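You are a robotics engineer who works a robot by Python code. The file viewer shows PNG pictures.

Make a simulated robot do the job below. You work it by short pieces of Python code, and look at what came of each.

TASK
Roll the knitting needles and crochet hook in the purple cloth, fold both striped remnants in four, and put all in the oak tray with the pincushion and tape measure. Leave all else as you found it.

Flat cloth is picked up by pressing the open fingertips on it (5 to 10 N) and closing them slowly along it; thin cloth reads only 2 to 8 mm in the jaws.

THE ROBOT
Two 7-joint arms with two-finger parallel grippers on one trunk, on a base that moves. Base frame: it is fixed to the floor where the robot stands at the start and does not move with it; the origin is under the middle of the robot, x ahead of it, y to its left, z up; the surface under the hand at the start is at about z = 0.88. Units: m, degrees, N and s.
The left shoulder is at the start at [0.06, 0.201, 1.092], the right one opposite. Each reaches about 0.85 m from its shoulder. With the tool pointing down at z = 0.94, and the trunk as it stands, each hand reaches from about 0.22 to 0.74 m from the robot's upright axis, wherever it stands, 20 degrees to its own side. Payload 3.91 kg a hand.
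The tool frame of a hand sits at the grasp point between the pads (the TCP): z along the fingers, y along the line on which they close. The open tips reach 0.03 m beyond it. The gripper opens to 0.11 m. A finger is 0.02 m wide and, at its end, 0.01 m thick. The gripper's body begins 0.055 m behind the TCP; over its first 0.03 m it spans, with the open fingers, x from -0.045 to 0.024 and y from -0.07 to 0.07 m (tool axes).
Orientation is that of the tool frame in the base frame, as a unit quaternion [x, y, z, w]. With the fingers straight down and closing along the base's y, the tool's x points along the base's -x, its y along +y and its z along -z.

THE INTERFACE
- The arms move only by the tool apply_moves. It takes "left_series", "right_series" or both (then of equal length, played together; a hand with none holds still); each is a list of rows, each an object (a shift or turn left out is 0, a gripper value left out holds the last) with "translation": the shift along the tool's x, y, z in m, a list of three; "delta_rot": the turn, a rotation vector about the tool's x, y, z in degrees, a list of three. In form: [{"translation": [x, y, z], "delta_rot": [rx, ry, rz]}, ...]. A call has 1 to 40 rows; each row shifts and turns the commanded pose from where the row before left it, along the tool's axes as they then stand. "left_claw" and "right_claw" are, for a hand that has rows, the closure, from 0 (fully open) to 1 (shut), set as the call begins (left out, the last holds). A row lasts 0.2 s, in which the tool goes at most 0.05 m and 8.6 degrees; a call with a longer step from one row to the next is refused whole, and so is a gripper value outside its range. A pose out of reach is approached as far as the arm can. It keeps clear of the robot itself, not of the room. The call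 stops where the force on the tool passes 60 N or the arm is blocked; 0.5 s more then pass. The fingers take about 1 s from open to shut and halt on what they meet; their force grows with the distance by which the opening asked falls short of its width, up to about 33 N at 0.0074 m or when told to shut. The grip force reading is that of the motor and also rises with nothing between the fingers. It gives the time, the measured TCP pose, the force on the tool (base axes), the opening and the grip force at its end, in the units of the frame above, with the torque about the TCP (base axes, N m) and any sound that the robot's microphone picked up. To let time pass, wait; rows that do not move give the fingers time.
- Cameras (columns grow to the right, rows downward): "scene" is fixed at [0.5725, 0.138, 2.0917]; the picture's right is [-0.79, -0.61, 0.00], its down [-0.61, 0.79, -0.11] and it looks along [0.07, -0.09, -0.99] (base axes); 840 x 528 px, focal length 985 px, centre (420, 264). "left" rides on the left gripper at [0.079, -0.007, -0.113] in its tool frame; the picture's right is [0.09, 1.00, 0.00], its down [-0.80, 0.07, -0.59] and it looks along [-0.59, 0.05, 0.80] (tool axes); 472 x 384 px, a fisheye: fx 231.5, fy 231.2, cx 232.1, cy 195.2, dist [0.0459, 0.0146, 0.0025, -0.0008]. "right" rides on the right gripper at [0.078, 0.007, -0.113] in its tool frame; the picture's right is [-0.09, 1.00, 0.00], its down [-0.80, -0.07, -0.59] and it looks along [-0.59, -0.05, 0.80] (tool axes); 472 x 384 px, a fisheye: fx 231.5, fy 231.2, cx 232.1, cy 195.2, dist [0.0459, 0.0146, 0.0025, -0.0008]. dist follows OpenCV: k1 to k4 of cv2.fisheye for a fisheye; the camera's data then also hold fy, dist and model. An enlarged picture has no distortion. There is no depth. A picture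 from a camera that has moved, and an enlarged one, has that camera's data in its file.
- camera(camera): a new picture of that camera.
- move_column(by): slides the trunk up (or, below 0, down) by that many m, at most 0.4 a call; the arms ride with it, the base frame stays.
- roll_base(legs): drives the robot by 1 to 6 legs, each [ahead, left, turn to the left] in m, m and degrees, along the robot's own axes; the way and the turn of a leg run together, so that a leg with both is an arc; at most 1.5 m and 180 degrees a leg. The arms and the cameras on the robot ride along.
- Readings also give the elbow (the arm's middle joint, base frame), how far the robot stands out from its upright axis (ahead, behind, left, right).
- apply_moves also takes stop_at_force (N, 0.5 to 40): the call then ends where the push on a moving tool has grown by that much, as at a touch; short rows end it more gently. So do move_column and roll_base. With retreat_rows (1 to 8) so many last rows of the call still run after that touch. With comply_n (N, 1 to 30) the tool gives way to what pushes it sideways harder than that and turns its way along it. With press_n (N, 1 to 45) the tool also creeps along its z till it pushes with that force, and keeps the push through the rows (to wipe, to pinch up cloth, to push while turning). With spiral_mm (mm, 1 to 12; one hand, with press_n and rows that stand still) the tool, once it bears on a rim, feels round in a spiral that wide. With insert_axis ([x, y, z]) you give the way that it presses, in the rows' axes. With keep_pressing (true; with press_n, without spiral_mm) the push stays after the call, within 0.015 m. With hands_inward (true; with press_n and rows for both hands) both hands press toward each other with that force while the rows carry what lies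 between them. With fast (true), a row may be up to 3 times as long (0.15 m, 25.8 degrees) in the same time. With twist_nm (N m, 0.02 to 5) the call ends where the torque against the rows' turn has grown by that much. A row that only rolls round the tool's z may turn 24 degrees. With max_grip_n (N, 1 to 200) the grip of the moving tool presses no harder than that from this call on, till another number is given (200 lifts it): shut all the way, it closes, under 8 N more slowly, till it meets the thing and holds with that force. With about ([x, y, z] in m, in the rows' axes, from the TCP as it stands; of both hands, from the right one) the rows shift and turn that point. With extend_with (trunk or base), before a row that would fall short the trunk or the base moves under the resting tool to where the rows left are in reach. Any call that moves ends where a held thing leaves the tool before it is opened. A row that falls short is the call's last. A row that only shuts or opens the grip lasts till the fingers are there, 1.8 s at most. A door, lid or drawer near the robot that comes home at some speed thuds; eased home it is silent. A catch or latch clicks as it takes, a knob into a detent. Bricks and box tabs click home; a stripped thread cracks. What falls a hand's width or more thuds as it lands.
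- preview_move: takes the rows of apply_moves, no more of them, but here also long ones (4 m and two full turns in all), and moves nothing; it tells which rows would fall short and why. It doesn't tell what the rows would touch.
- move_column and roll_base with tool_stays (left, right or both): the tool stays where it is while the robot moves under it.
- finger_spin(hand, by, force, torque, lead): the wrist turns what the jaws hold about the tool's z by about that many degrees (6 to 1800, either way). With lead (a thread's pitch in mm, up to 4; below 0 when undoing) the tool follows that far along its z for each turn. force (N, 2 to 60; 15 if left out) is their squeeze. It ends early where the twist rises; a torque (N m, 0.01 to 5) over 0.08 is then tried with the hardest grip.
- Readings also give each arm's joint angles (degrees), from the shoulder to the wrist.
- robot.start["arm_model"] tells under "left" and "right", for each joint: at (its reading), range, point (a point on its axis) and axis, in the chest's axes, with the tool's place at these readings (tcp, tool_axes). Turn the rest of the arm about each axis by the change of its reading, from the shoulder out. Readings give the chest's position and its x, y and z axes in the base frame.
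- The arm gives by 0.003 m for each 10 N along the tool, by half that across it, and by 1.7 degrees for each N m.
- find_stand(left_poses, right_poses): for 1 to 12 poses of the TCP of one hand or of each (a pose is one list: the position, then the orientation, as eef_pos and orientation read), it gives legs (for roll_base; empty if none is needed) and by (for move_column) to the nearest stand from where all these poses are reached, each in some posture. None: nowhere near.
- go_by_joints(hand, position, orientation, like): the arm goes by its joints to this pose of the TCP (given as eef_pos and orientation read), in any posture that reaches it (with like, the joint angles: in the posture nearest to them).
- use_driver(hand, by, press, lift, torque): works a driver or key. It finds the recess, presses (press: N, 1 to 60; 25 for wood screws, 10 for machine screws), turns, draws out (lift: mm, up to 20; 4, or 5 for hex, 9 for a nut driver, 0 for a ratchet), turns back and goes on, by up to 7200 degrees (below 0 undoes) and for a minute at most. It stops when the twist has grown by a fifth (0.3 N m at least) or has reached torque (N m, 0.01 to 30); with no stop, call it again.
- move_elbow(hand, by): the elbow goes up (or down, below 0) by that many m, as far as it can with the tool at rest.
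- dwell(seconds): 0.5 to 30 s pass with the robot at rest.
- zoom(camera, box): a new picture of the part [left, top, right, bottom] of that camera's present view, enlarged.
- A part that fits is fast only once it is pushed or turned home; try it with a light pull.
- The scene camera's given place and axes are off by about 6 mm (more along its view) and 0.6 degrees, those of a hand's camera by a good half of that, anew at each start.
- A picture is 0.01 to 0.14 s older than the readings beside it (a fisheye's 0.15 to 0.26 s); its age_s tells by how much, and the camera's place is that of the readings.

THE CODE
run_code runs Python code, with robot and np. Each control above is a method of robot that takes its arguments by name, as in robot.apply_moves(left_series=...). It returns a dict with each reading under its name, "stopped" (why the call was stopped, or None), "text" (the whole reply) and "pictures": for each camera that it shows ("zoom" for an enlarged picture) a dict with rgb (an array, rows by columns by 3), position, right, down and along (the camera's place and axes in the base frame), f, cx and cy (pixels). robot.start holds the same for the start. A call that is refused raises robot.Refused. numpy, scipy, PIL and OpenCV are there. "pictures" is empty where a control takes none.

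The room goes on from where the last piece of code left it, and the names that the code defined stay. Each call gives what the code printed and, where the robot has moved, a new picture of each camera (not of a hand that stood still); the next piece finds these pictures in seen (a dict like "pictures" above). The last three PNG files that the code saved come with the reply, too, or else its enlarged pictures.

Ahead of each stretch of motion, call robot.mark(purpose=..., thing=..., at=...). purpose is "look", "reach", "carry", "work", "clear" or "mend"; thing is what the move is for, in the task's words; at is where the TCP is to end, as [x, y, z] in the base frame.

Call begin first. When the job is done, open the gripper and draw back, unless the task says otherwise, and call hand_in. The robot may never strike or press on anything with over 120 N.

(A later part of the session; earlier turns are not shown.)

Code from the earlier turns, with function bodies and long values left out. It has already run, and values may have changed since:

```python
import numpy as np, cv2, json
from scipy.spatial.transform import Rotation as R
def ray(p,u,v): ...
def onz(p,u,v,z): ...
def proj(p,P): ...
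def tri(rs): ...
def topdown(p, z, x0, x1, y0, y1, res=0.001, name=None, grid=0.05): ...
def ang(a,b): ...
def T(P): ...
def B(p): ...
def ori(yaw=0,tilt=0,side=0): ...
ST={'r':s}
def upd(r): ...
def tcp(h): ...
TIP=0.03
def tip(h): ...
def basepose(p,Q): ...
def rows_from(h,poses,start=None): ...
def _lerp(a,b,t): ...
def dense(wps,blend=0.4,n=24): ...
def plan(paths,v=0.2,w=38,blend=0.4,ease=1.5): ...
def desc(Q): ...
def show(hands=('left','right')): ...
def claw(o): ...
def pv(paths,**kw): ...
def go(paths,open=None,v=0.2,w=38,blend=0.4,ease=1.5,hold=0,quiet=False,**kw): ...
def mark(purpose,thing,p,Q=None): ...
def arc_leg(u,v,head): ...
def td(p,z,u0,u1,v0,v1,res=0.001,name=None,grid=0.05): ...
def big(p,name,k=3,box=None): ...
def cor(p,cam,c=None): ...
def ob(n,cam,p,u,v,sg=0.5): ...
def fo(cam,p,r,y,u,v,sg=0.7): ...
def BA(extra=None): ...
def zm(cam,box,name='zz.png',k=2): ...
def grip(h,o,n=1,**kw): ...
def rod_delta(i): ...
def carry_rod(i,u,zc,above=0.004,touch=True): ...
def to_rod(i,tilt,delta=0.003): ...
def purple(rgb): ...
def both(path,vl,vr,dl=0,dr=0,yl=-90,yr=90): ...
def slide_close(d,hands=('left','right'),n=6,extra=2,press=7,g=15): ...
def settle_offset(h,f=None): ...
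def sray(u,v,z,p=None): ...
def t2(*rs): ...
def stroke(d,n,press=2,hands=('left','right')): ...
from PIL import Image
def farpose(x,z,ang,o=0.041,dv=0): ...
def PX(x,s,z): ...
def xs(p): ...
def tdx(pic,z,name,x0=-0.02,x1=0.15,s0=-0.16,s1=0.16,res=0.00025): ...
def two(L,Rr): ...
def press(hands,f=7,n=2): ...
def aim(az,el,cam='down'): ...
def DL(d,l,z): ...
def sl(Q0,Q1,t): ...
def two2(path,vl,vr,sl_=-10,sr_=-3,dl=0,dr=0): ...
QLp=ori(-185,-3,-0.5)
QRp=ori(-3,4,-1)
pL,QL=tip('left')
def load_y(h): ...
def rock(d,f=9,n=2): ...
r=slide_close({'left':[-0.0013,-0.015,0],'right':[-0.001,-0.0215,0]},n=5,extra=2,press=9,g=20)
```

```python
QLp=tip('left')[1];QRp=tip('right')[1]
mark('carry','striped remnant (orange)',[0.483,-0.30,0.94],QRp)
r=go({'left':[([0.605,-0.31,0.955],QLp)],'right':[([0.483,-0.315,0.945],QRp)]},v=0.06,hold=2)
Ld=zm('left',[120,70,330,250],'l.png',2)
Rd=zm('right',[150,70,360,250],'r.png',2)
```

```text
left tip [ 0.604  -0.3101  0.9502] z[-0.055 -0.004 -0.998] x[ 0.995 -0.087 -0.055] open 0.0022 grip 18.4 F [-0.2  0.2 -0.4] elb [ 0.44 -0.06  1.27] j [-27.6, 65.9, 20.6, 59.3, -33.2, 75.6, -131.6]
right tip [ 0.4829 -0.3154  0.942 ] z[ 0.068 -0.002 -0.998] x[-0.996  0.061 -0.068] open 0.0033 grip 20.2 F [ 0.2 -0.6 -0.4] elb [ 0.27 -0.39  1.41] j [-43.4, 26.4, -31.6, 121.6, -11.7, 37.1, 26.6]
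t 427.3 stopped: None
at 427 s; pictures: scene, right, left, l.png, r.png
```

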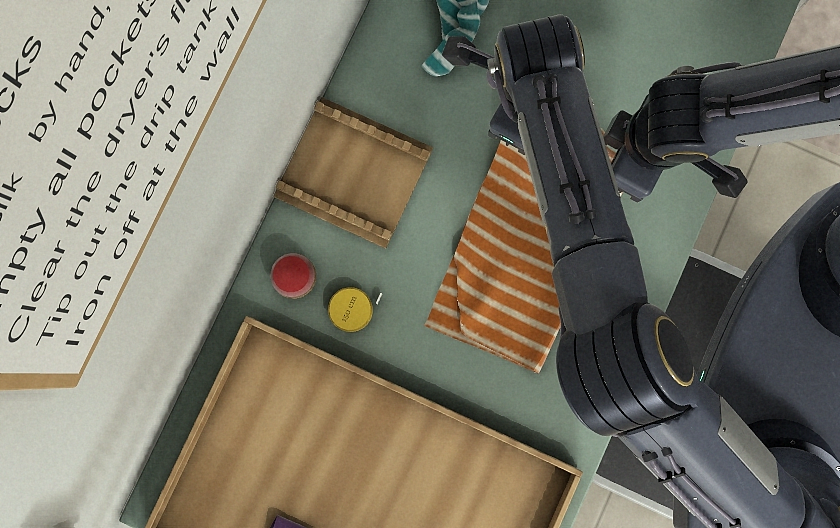

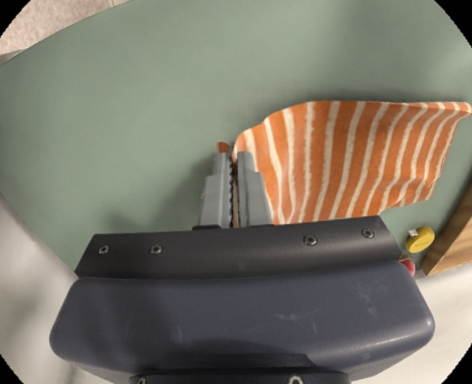

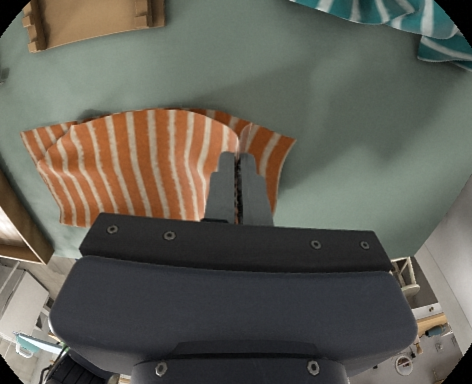

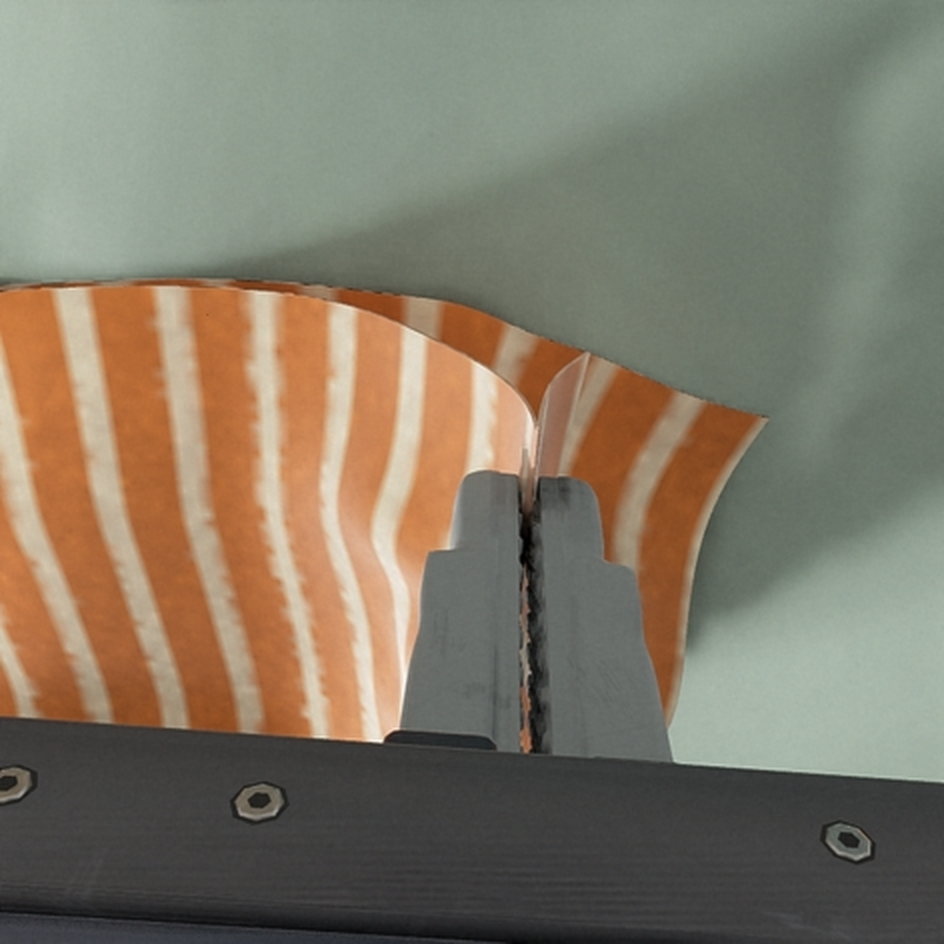

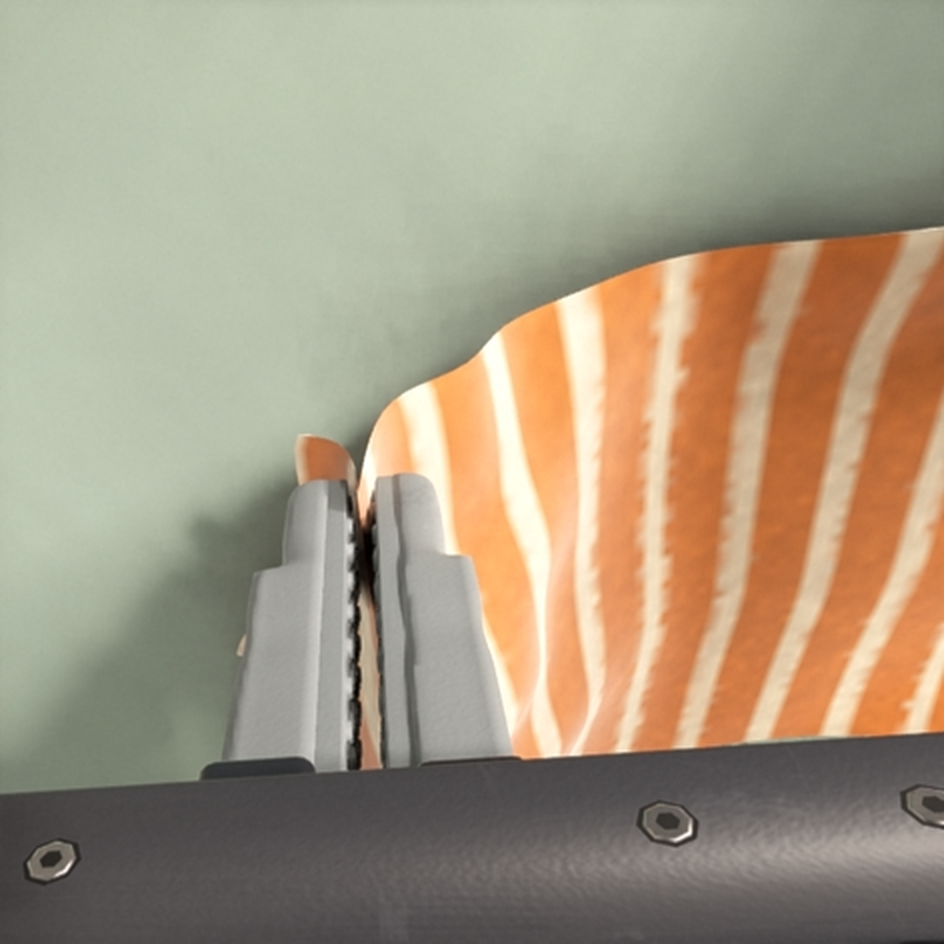

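```python
Lk=cor(Ld,'left')
for px,z in (((768,418),0.882),((722,480),0.883),((695,560),0.887),((686,660),0.895),((650,378),0.882),((450,303),0.882),((300,285),0.882)): print('L',px,T(onz(Lk,px[0]/2,px[1]/2,z)))
```

```text
L (768, 418) [ 0.5933 -0.3755  0.882 ]
L (722, 480) [ 0.5761 -0.3665  0.883 ]
L (695, 560) [ 0.5534 -0.3619  0.887 ]
L (686, 660) [ 0.5237 -0.3622  0.895 ]
L (650, 378) [ 0.6037 -0.3446  0.882 ]
L (450, 303) [ 0.6215 -0.2964  0.882 ]
L (300, 285) [ 0.6253 -0.2623  0.882 ]
at 427 s; pictures: none, as the robot has not moved
```

```python
QLt=ori(-200,-3,0);QLt=R.from_rotvec(np.radians(-5)*np.array([0.94,-0.34,0]))*QLt;QRp=ori(-12,4,0)
mark('mend','striped remnant (orange), grip both layers',[0.598,-0.316,0.885],QLt)
r=go({'left':[([0.598,-0.314,0.902],QLt)],'right':[([0.479,-0.303,0.898],QRp)]},v=0.06,hold=2)
Ld=zm('left',[150,90,340,250],'l.png',2)
Rd=zm('right',[150,70,360,250],'r.png',2)
```

```text
left tip [ 0.5976 -0.3142  0.9017] z[-0.082 -0.082 -0.993] x[ 0.938 -0.343 -0.049] open 0.0022 grip 18.7 F [ 0.   0.2 -0.2] elb [ 0.46 -0.05  1.25] j [-22.5, 68.8, 24.1, 64.3, -35.4, 67.3, -145.4]
right tip [ 0.4788 -0.3033  0.8985] z[ 0.074  0.    -0.997] x[-0.976  0.204 -0.072] open 0.0033 grip 20.3 F [ 0.2 -0.2  0.8] elb [ 0.31 -0.36  1.4 ] j [-42.6, 34.3, -31.2, 123.8, -7.5, 27.4, 33.4]
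t 429.1 stopped: None
at 429 s; pictures: scene, right, left, l.png, r.png
```

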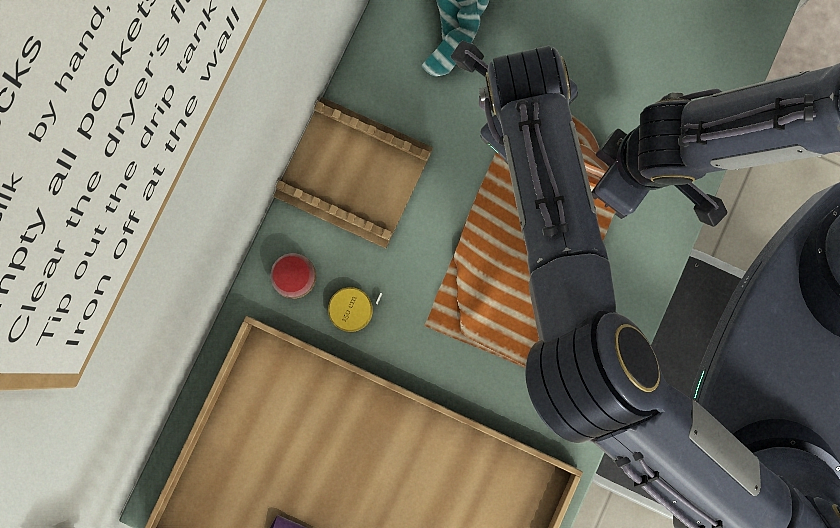

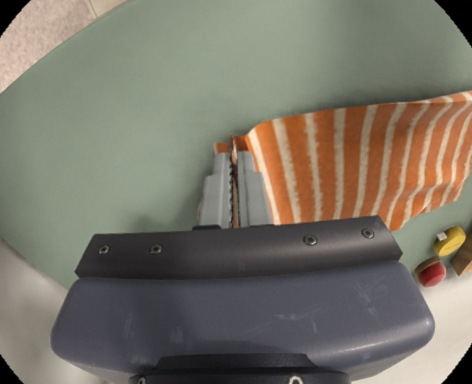

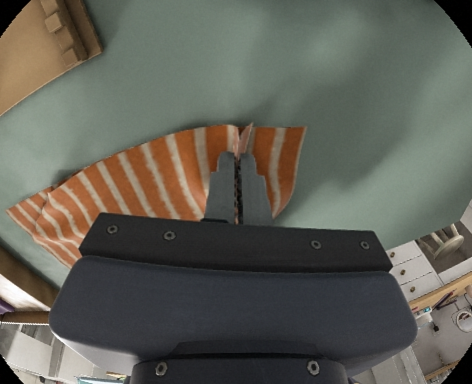

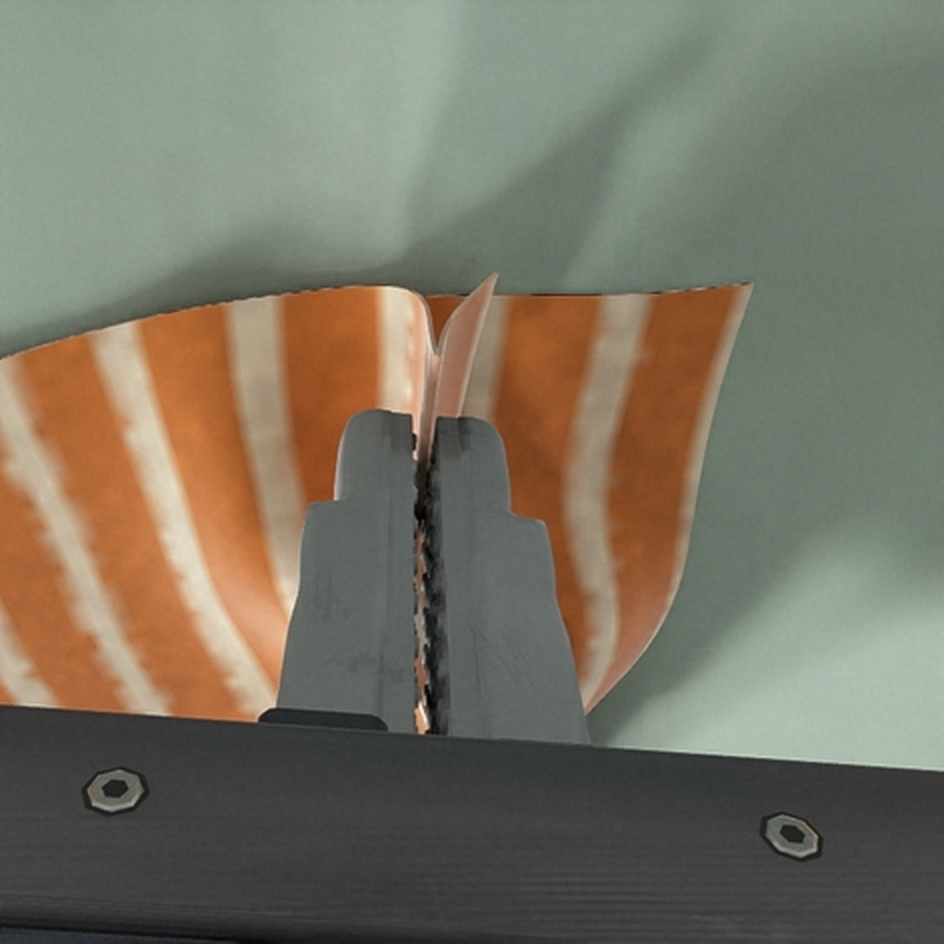

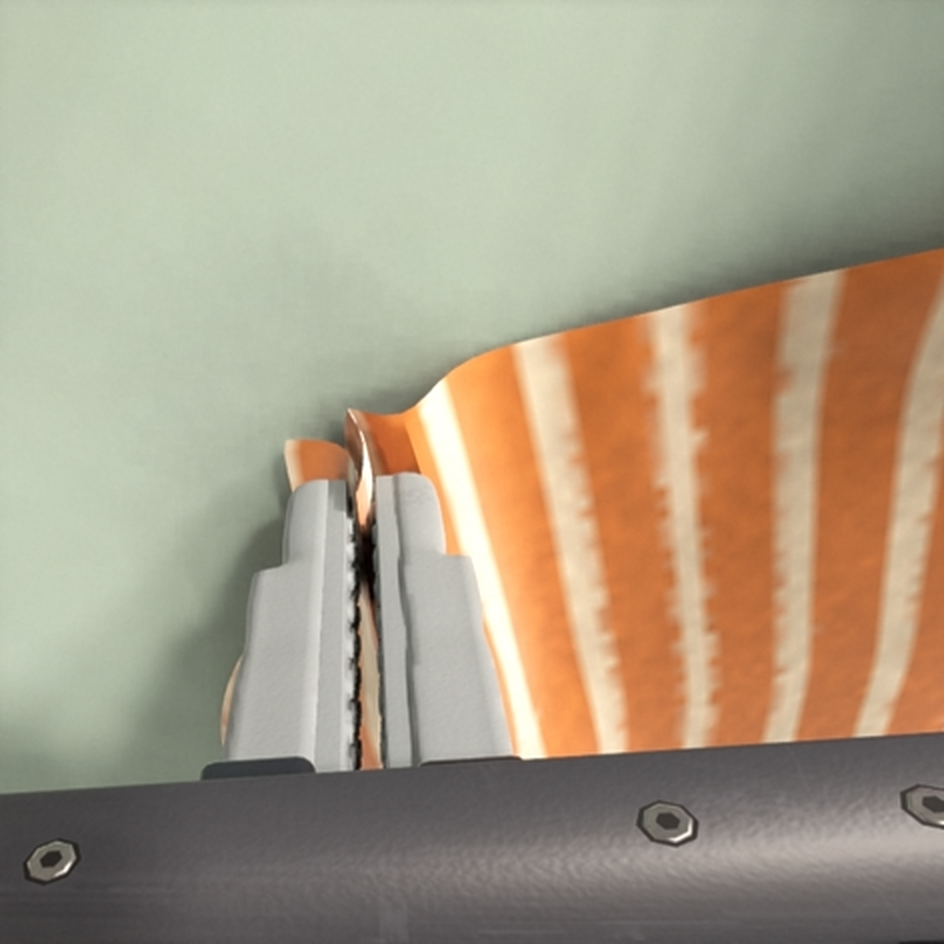

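```python
Lk=cor(Ld,'left')
Cb=T(onz(Lk,752/2,284/2,0.882));Eb=T(onz(Lk,705/2,430/2,0.882));Fb=T(onz(Lk,480/2,296/2,0.882));print(Cb,Eb,Fb,T(onz(Lk,255/2,320/2,0.884)))
din=np.array([0.342,0.94,0]);dfar=np.array([0.94,-0.342,0])
print('tip rel. to edge',(tip('left')[0]-Eb)@din,'from far edge',(tip('left')[0]-Fb)@dfar,(tip('left')[0]-Cb)@dfar)
```

```text
[ 0.6037 -0.3783  0.882 ] [ 0.5776 -0.3689  0.882 ] [ 0.6149 -0.3338  0.882 ] [ 0.6225 -0.2978  0.884 ]
tip rel. to edge 0.05824829171982857 from far edge -0.023035369677584842 -0.02768531962706149
at 429 s; pictures: none, as the robot has not moved
```

```python
p0=tip('left')[0];QLp=ori(-200,-2,0)
p1=p0-din*0.004+dfar*0.002;p1[2]=0.891
p2=p0-din*0.0245+dfar*0.003;p2[2]=0.891
r=go({'left':[(p1,QLp)]},v=0.04,quiet=True)
r=go({'left':[(p2,QLp)]},v=0.05,open={'left':0.041},max_grip_n=30,hold=2,quiet=True)
Ld=zm('left',[150,90,340,250],'l0.png',2)
show(['left'])
```

```text
left tip [ 0.5922 -0.3385  0.8911] z[-0.03   0.005 -1.   ] x[ 0.938 -0.344 -0.03 ] open 0.0412 grip 0.0 F [-0.2  0.4 -0.2] elb [ 0.45 -0.09  1.24] j [-28.8, 72.6, 21.4, 59.9, -37.9, 69.5, -141.5]
t 431.3 stopped: None
at 431 s; pictures: scene, left, l0.png
```

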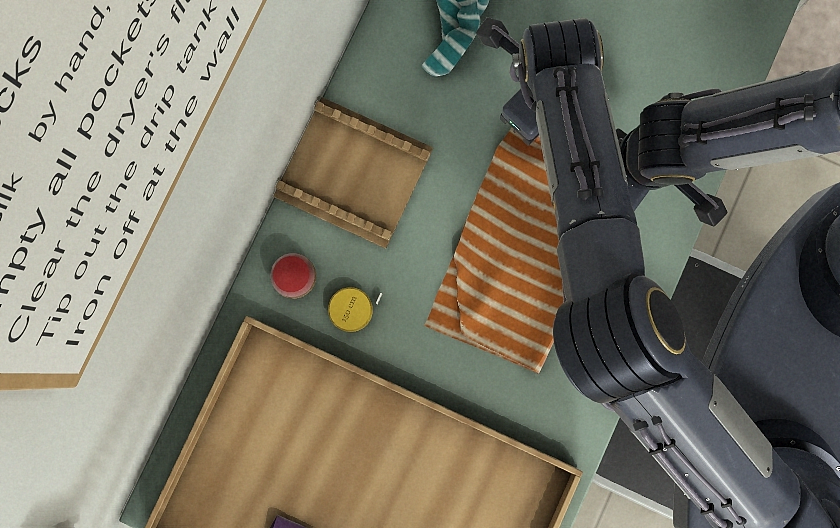

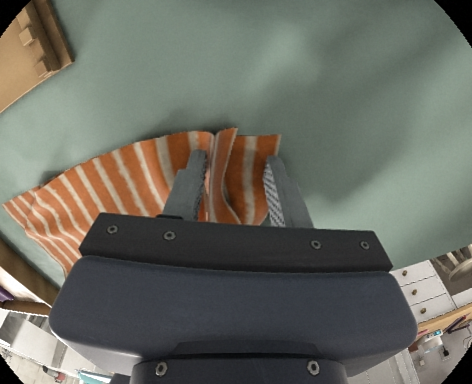

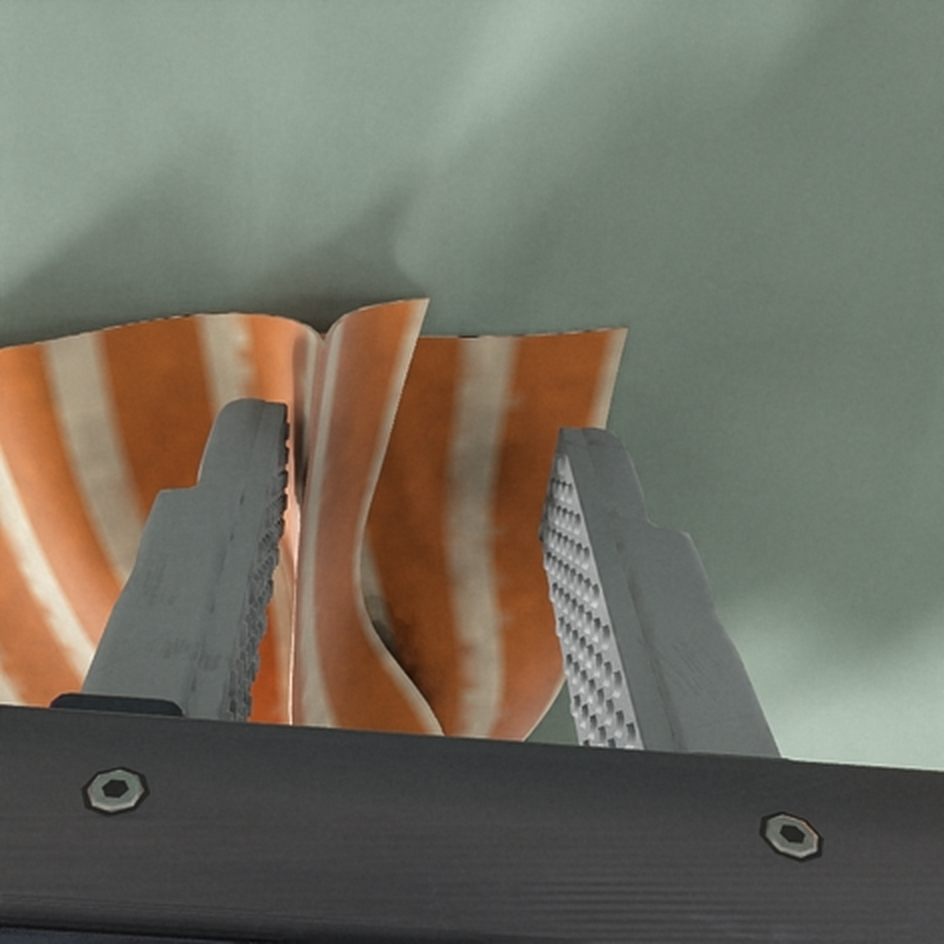

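```python
p0=tip('left')[0]
Qb=R.from_rotvec(np.radians(0.6)*dfar)*ori(-200,-2,0)
p1=p0+din*0.002;p1[2]=0.8805
r=go({'left':[(p1,Qb)]},v=0.04,quiet=True)
r=press(['left'],f=8)
y,F=load_y('left');print(y,F)
if y@din>0.008: r=rock({'left':dfar*0.6},f=8)
elif y@din<-0.015: r=rock({'left':-dfar*0.5},f=8)
```

```text
left tip [ 0.593  -0.337   0.8818] z[-0.025  0.005 -1.   ] x[ 0.938 -0.344 -0.026] open 0.0412 grip 0.2 F [-0.8  0.5  8.3] elb [ 0.45 -0.09  1.24] j [-28.5, 73.3, 21.0, 60.2, -38.4, 68.3, -141.4]
t 432.9 stopped: None
[ 0.0097  0.0263 -0.0001] 8.3
left (array([0.0068, 0.0186, 0.0001]), 7.8) z[-0.025  0.016 -1.   ] x[ 0.938 -0.344 -0.028] [ 0.5929 -0.3369  0.8816]
at 434 s; pictures: scene, left
```

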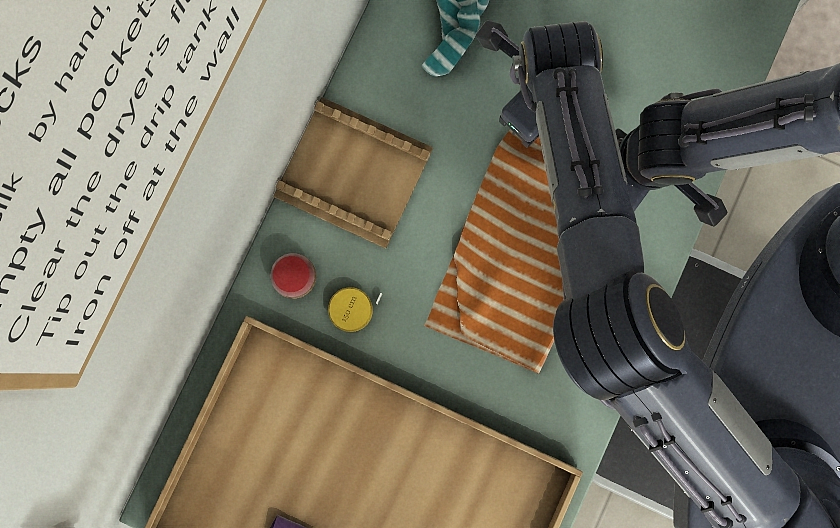

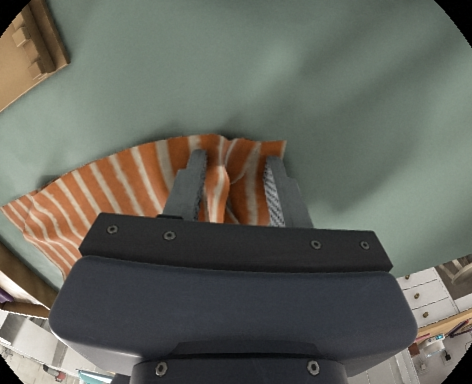

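```python
r=rock({'left':dfar*0.4},f=8)
Ld=zm('left',[170,100,310,230],'l0.png',2)
```

```text
left (array([0.001 , 0.0028, 0.    ]), 8.9) z[-0.027  0.022 -0.999] x[ 0.938 -0.344 -0.033] [ 0.5931 -0.337   0.8815]
at 435 s; pictures: scene, l0.png
```

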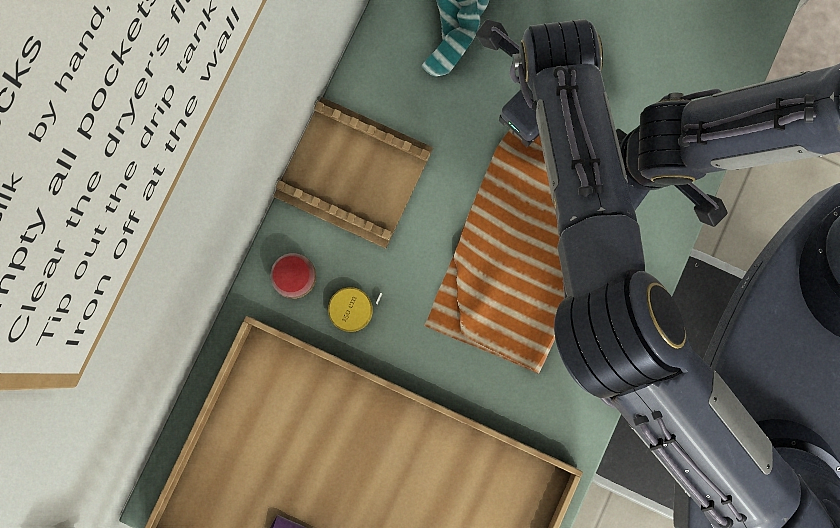

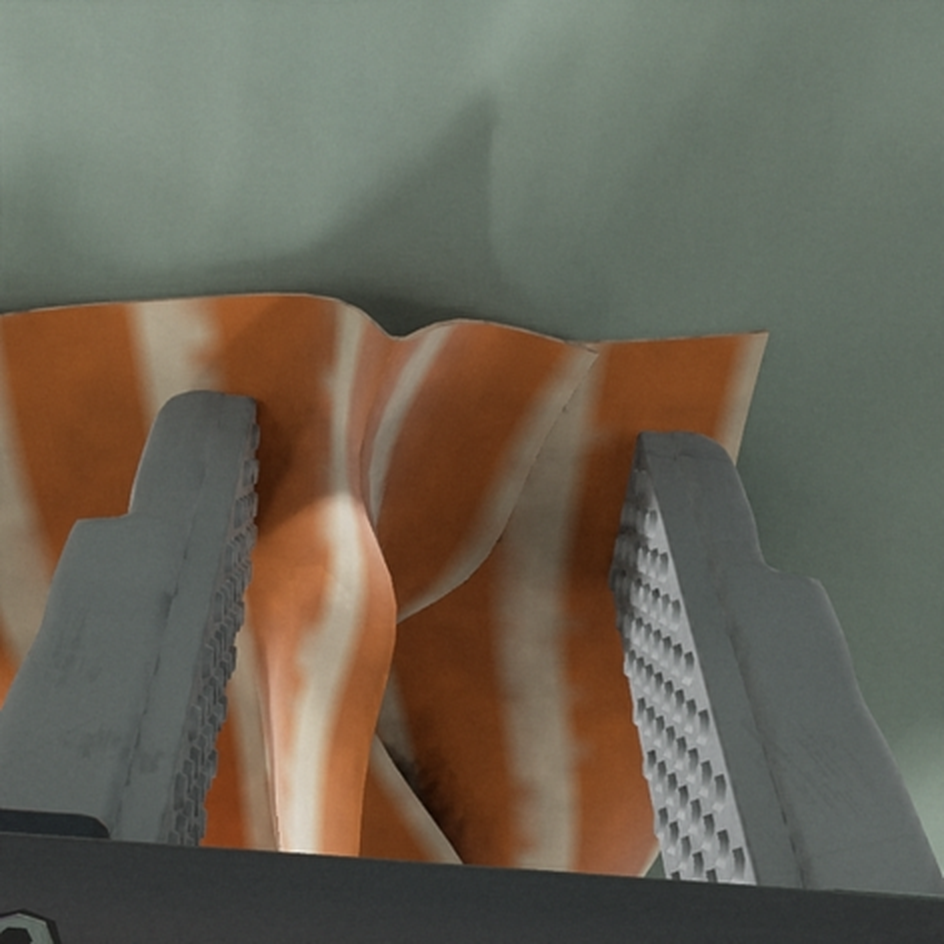

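```python
p,Q=tip('left')
poses=[(p+din*0.0185*k/5,R.from_rotvec(np.radians(a)*dfar)*Q) for k,a in zip(range(1,6),(0.15,0.4,0.8,1.3,1.8))]
r=upd(robot.apply_moves(left_series=rows_from('left',poses)+[dict(translation=[0,0,0])]*2,left_claw=1.0,press_n=8,max_grip_n=25));show(['left'])
Ld=zm('left',[170,100,310,230],'l0.png',2)
```

```text
left tip [ 0.5991 -0.3196  0.8817] z[-0.012  0.051 -0.999] x[ 0.939 -0.342 -0.029] open 0.0022 grip 33.5 F [-1.2 -1.2  5.8] elb [ 0.45 -0.09  1.24] j [-28.3, 72.5, 19.7, 61.1, -39.5, 69.3, -141.4]
t 436.1 stopped: None
at 436 s; pictures: scene, left, l0.png
```

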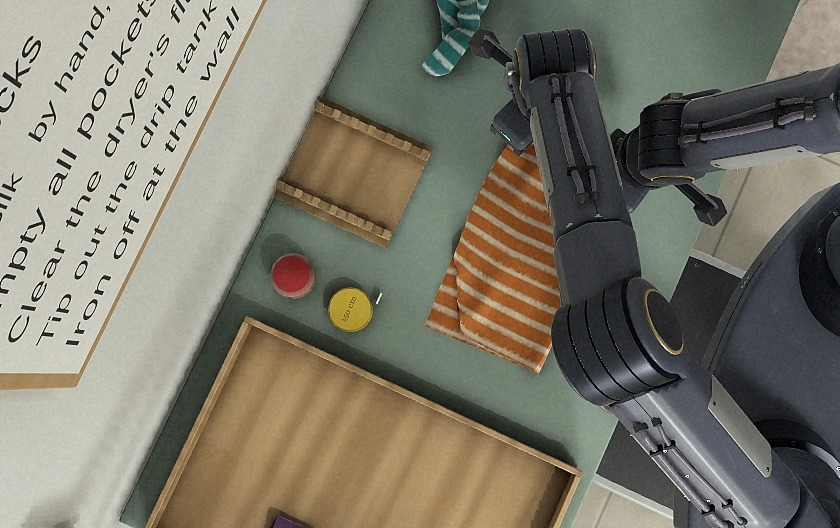

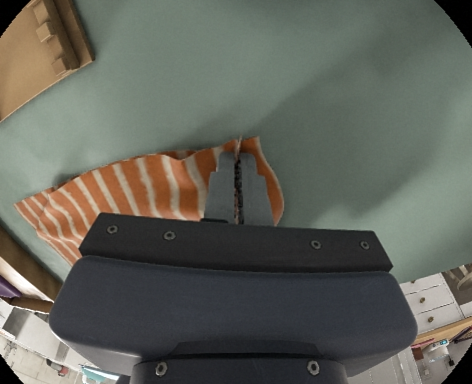

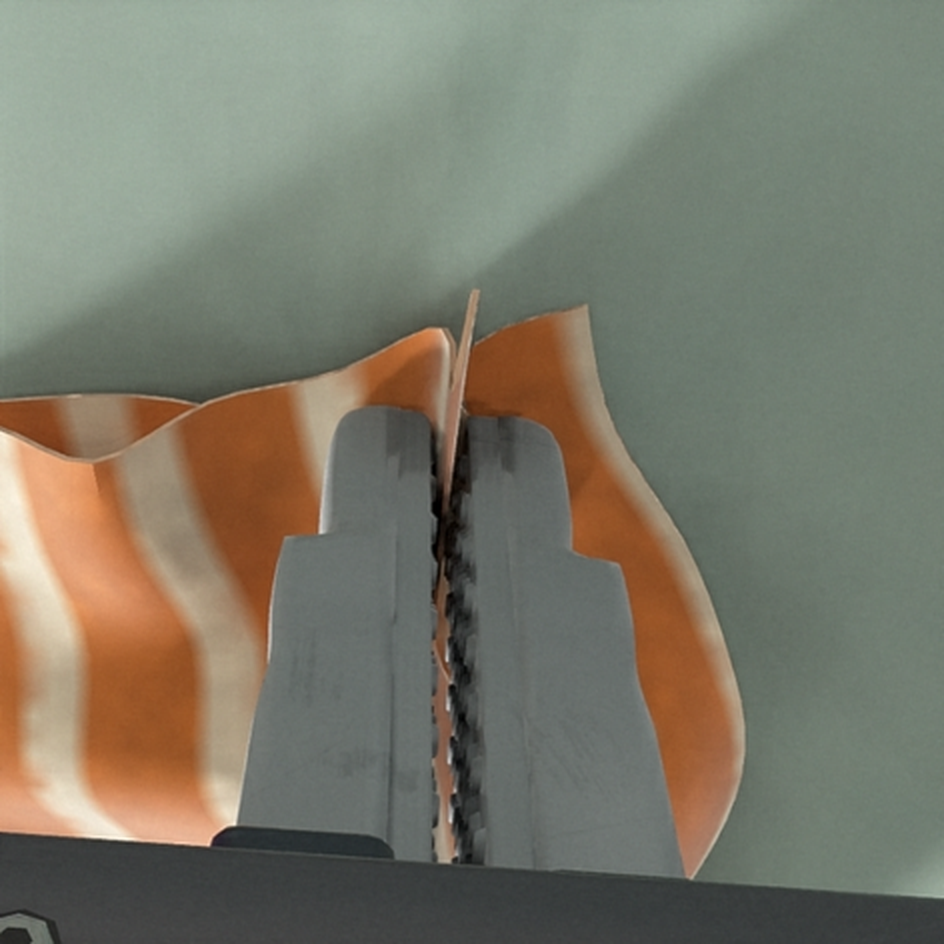

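```python
QLp=ori(-190,-4,0);QRp=ori(-8,4,0)
mark('carry','striped remnant (orange)',[0.479,-0.29,0.95],QRp)
r=go({'left':[([0.599,-0.305,0.955],QLp)],'right':[([0.479,-0.295,0.952],QRp)]},v=0.06,hold=2)
Ld=zm('left',[120,70,330,250],'l.png',2)
Rd=zm('right',[150,70,360,250],'r.png',2)
```

```text
left tip [ 0.5993 -0.3045  0.9517] z[-0.074  0.005 -0.997] x[ 0.982 -0.175 -0.074] open 0.0022 grip 32.7 F [-1.7  0.1 -0.9] elb [ 0.44 -0.06  1.27] j [-26.8, 65.5, 21.5, 59.9, -33.4, 76.8, -136.5]
right tip [ 0.4788 -0.295   0.9521] z[ 0.068 -0.005 -0.998] x[-0.987  0.145 -0.068] open 0.0033 grip 20.2 F [ 2.  -0.2  0.2] elb [ 0.27 -0.38  1.42] j [-48.3, 26.7, -32.5, 120.7, -10.5, 39.3, 34.1]
t 438.2 stopped: None
at 438 s; pictures: scene, right, left, l.png, r.png
```

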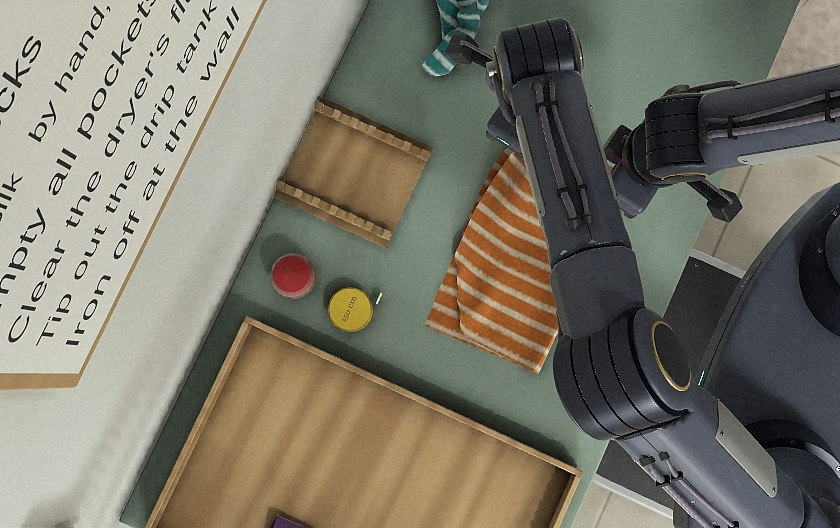

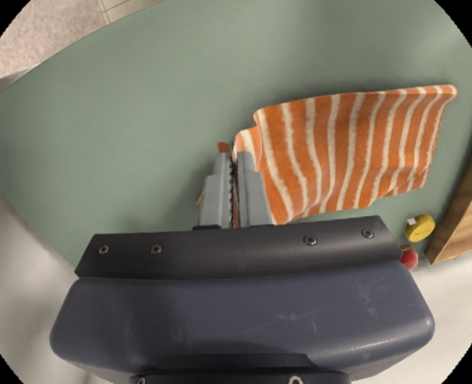

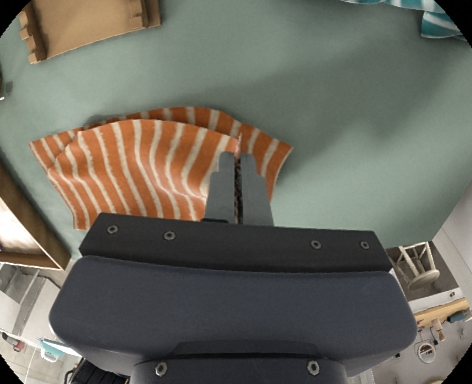

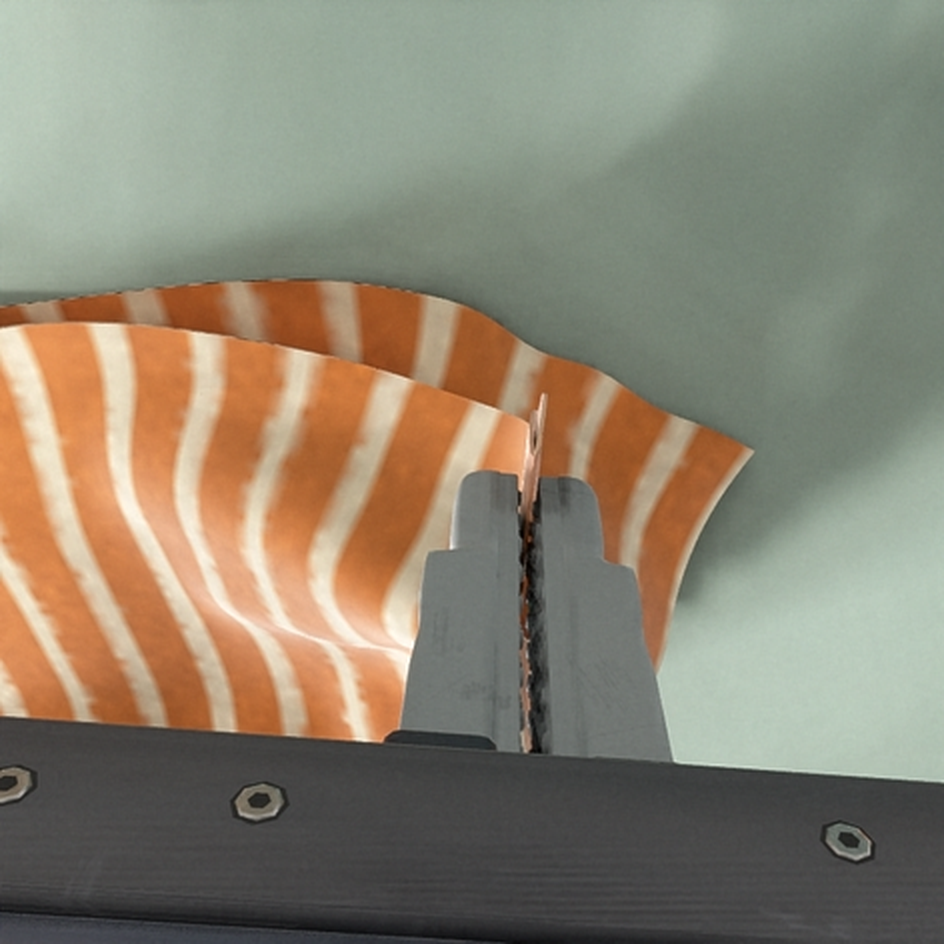

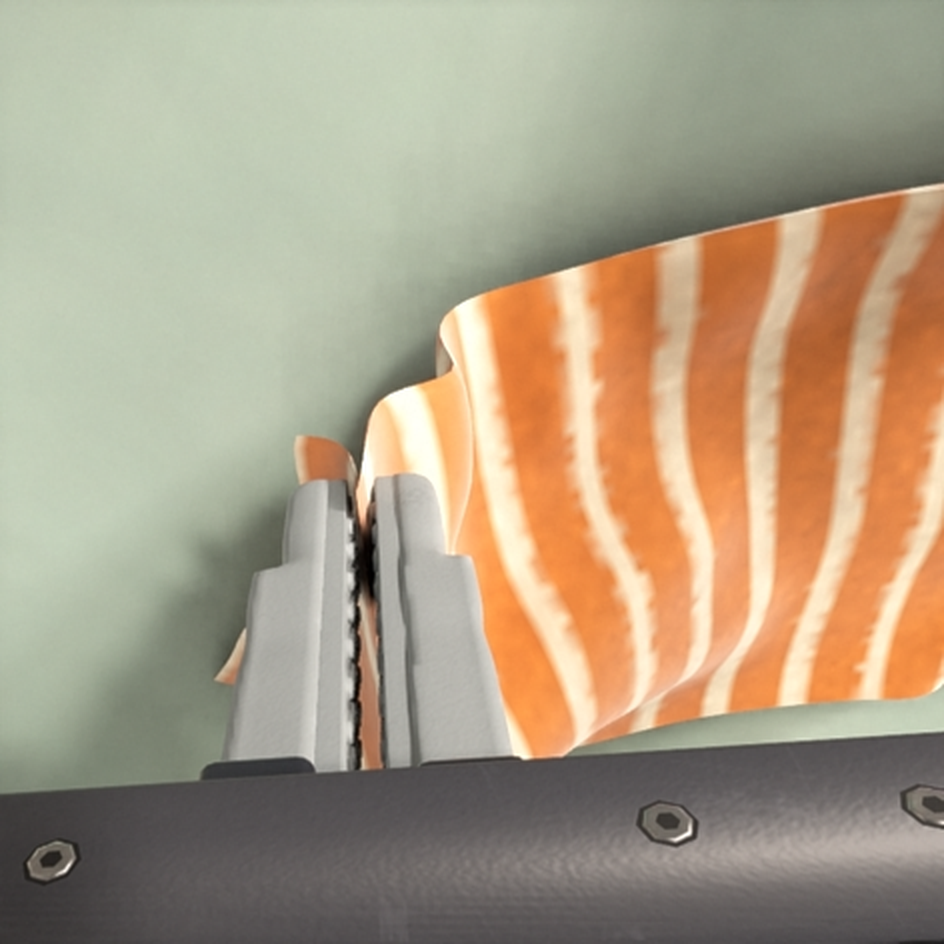

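```python
ps=robot.camera(camera='scene')['pictures']['scene']
pr_=robot.camera(camera='right')['pictures']['right'];pl_=robot.camera(camera='left')['pictures']['left']
a=td(cor(ps,'scene'),0.887,0.40,0.70,-0.42,0.05,res=0.0005)
b=td(cor(pr_,'right'),0.887,0.40,0.70,-0.42,0.05,res=0.0005)
c=td(cor(pl_,'left'),0.883,0.40,0.70,-0.42,0.05,res=0.0005)
Image.fromarray(np.vstack([np.hstack([a,b]),np.hstack([c,c*0])])).save('s.png')
```

```text
at 438 s; pictures: s.png
```

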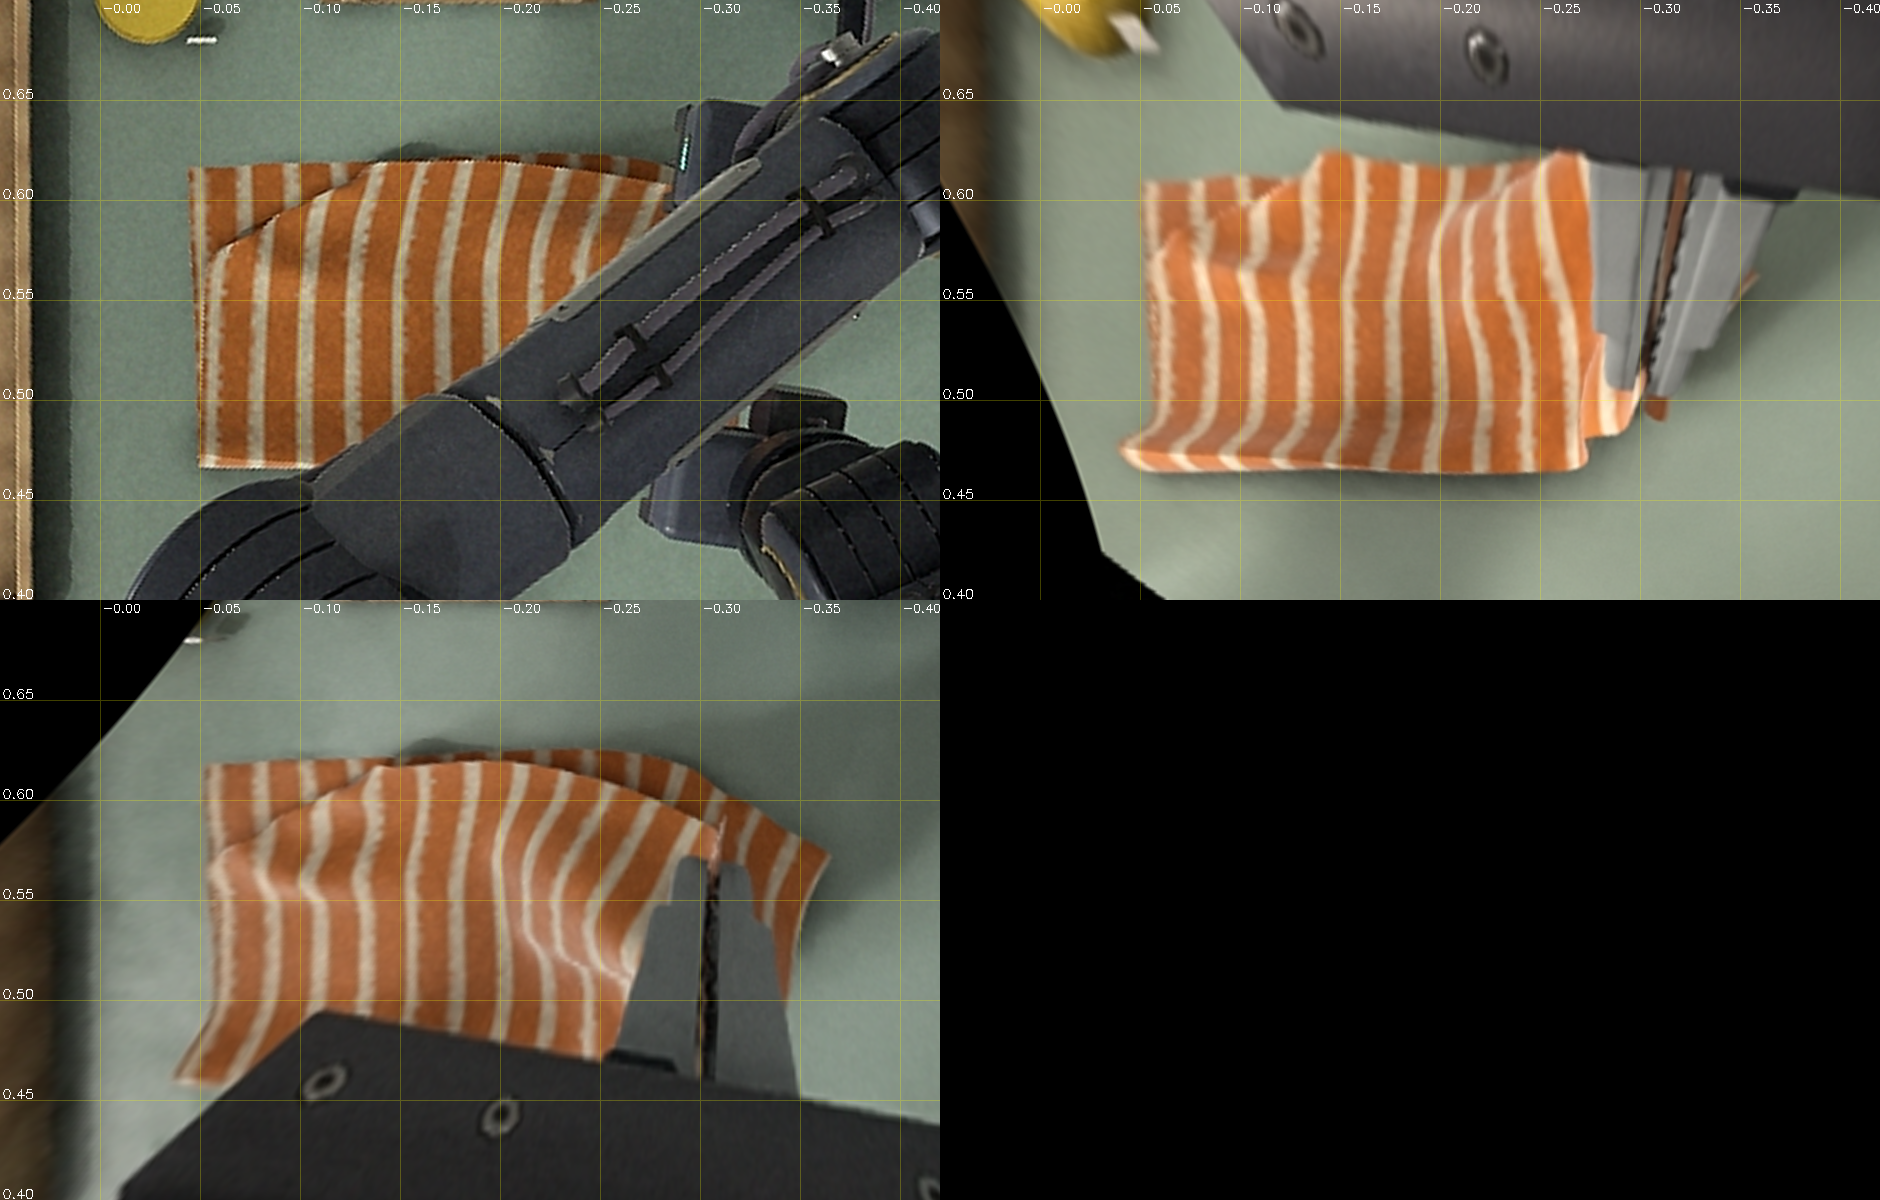

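```python
mark('mend','striped remnant (orange), lay the top corner back',[0.585,-0.325,0.91],ori(-195,-4,0))
r=go({'left':[([0.586,-0.325,0.912],ori(-195,-4,0))]},v=0.08,quiet=True)
r=grip('left',0.016,n=1,max_grip_n=30)
QLf=ori(-90,0,0)
mark('reach','striped remnant (orange), left end of the fold',[0.478,-0.068,0.885],QLf)
P={'left':[([0.59,-0.345,0.935],ori(-195,-4,0)),([0.61,-0.30,0.975],ori(-185,-4,0)),([0.60,-0.17,0.98],ori(-140,-2,0)),([0.50,-0.08,0.95],ori(-98,0,0)),([0.478,-0.068,0.915],QLf)]}
r=go(P,v=0.16,w=41,open={'left':0.04},hold=2)
Ld=zm('left',[130,80,340,260],'l.png',2)
Sd=zm('scene',[400,60,700,400],'s.png',2)
```

```text
left tip [ 0.5863 -0.3256  0.9123] z[-0.07  -0.001 -0.998] x[ 0.964 -0.259 -0.068] open 0.0162 grip 0.2 F [-0.3  0.1 -0.2] elb [ 0.45 -0.08  1.26] j [-27.7, 69.5, 21.7, 61.4, -35.1, 71.9, -138.1]
t 440.5 stopped: None
left tip [ 0.4764 -0.0675  0.9134] z[-0.    -0.003 -1.   ] x[ 0.001  1.    -0.003] open 0.0402 grip 0.1 F [-0.1 -0.1 -0.2] elb [0.32 0.06 1.39] j [-21.7, 30.2, -4.2, 119.9, -27.0, 39.3, -49.5]
t 445.1 stopped: None
at 445 s; pictures: scene, left, l.png, s.png
```

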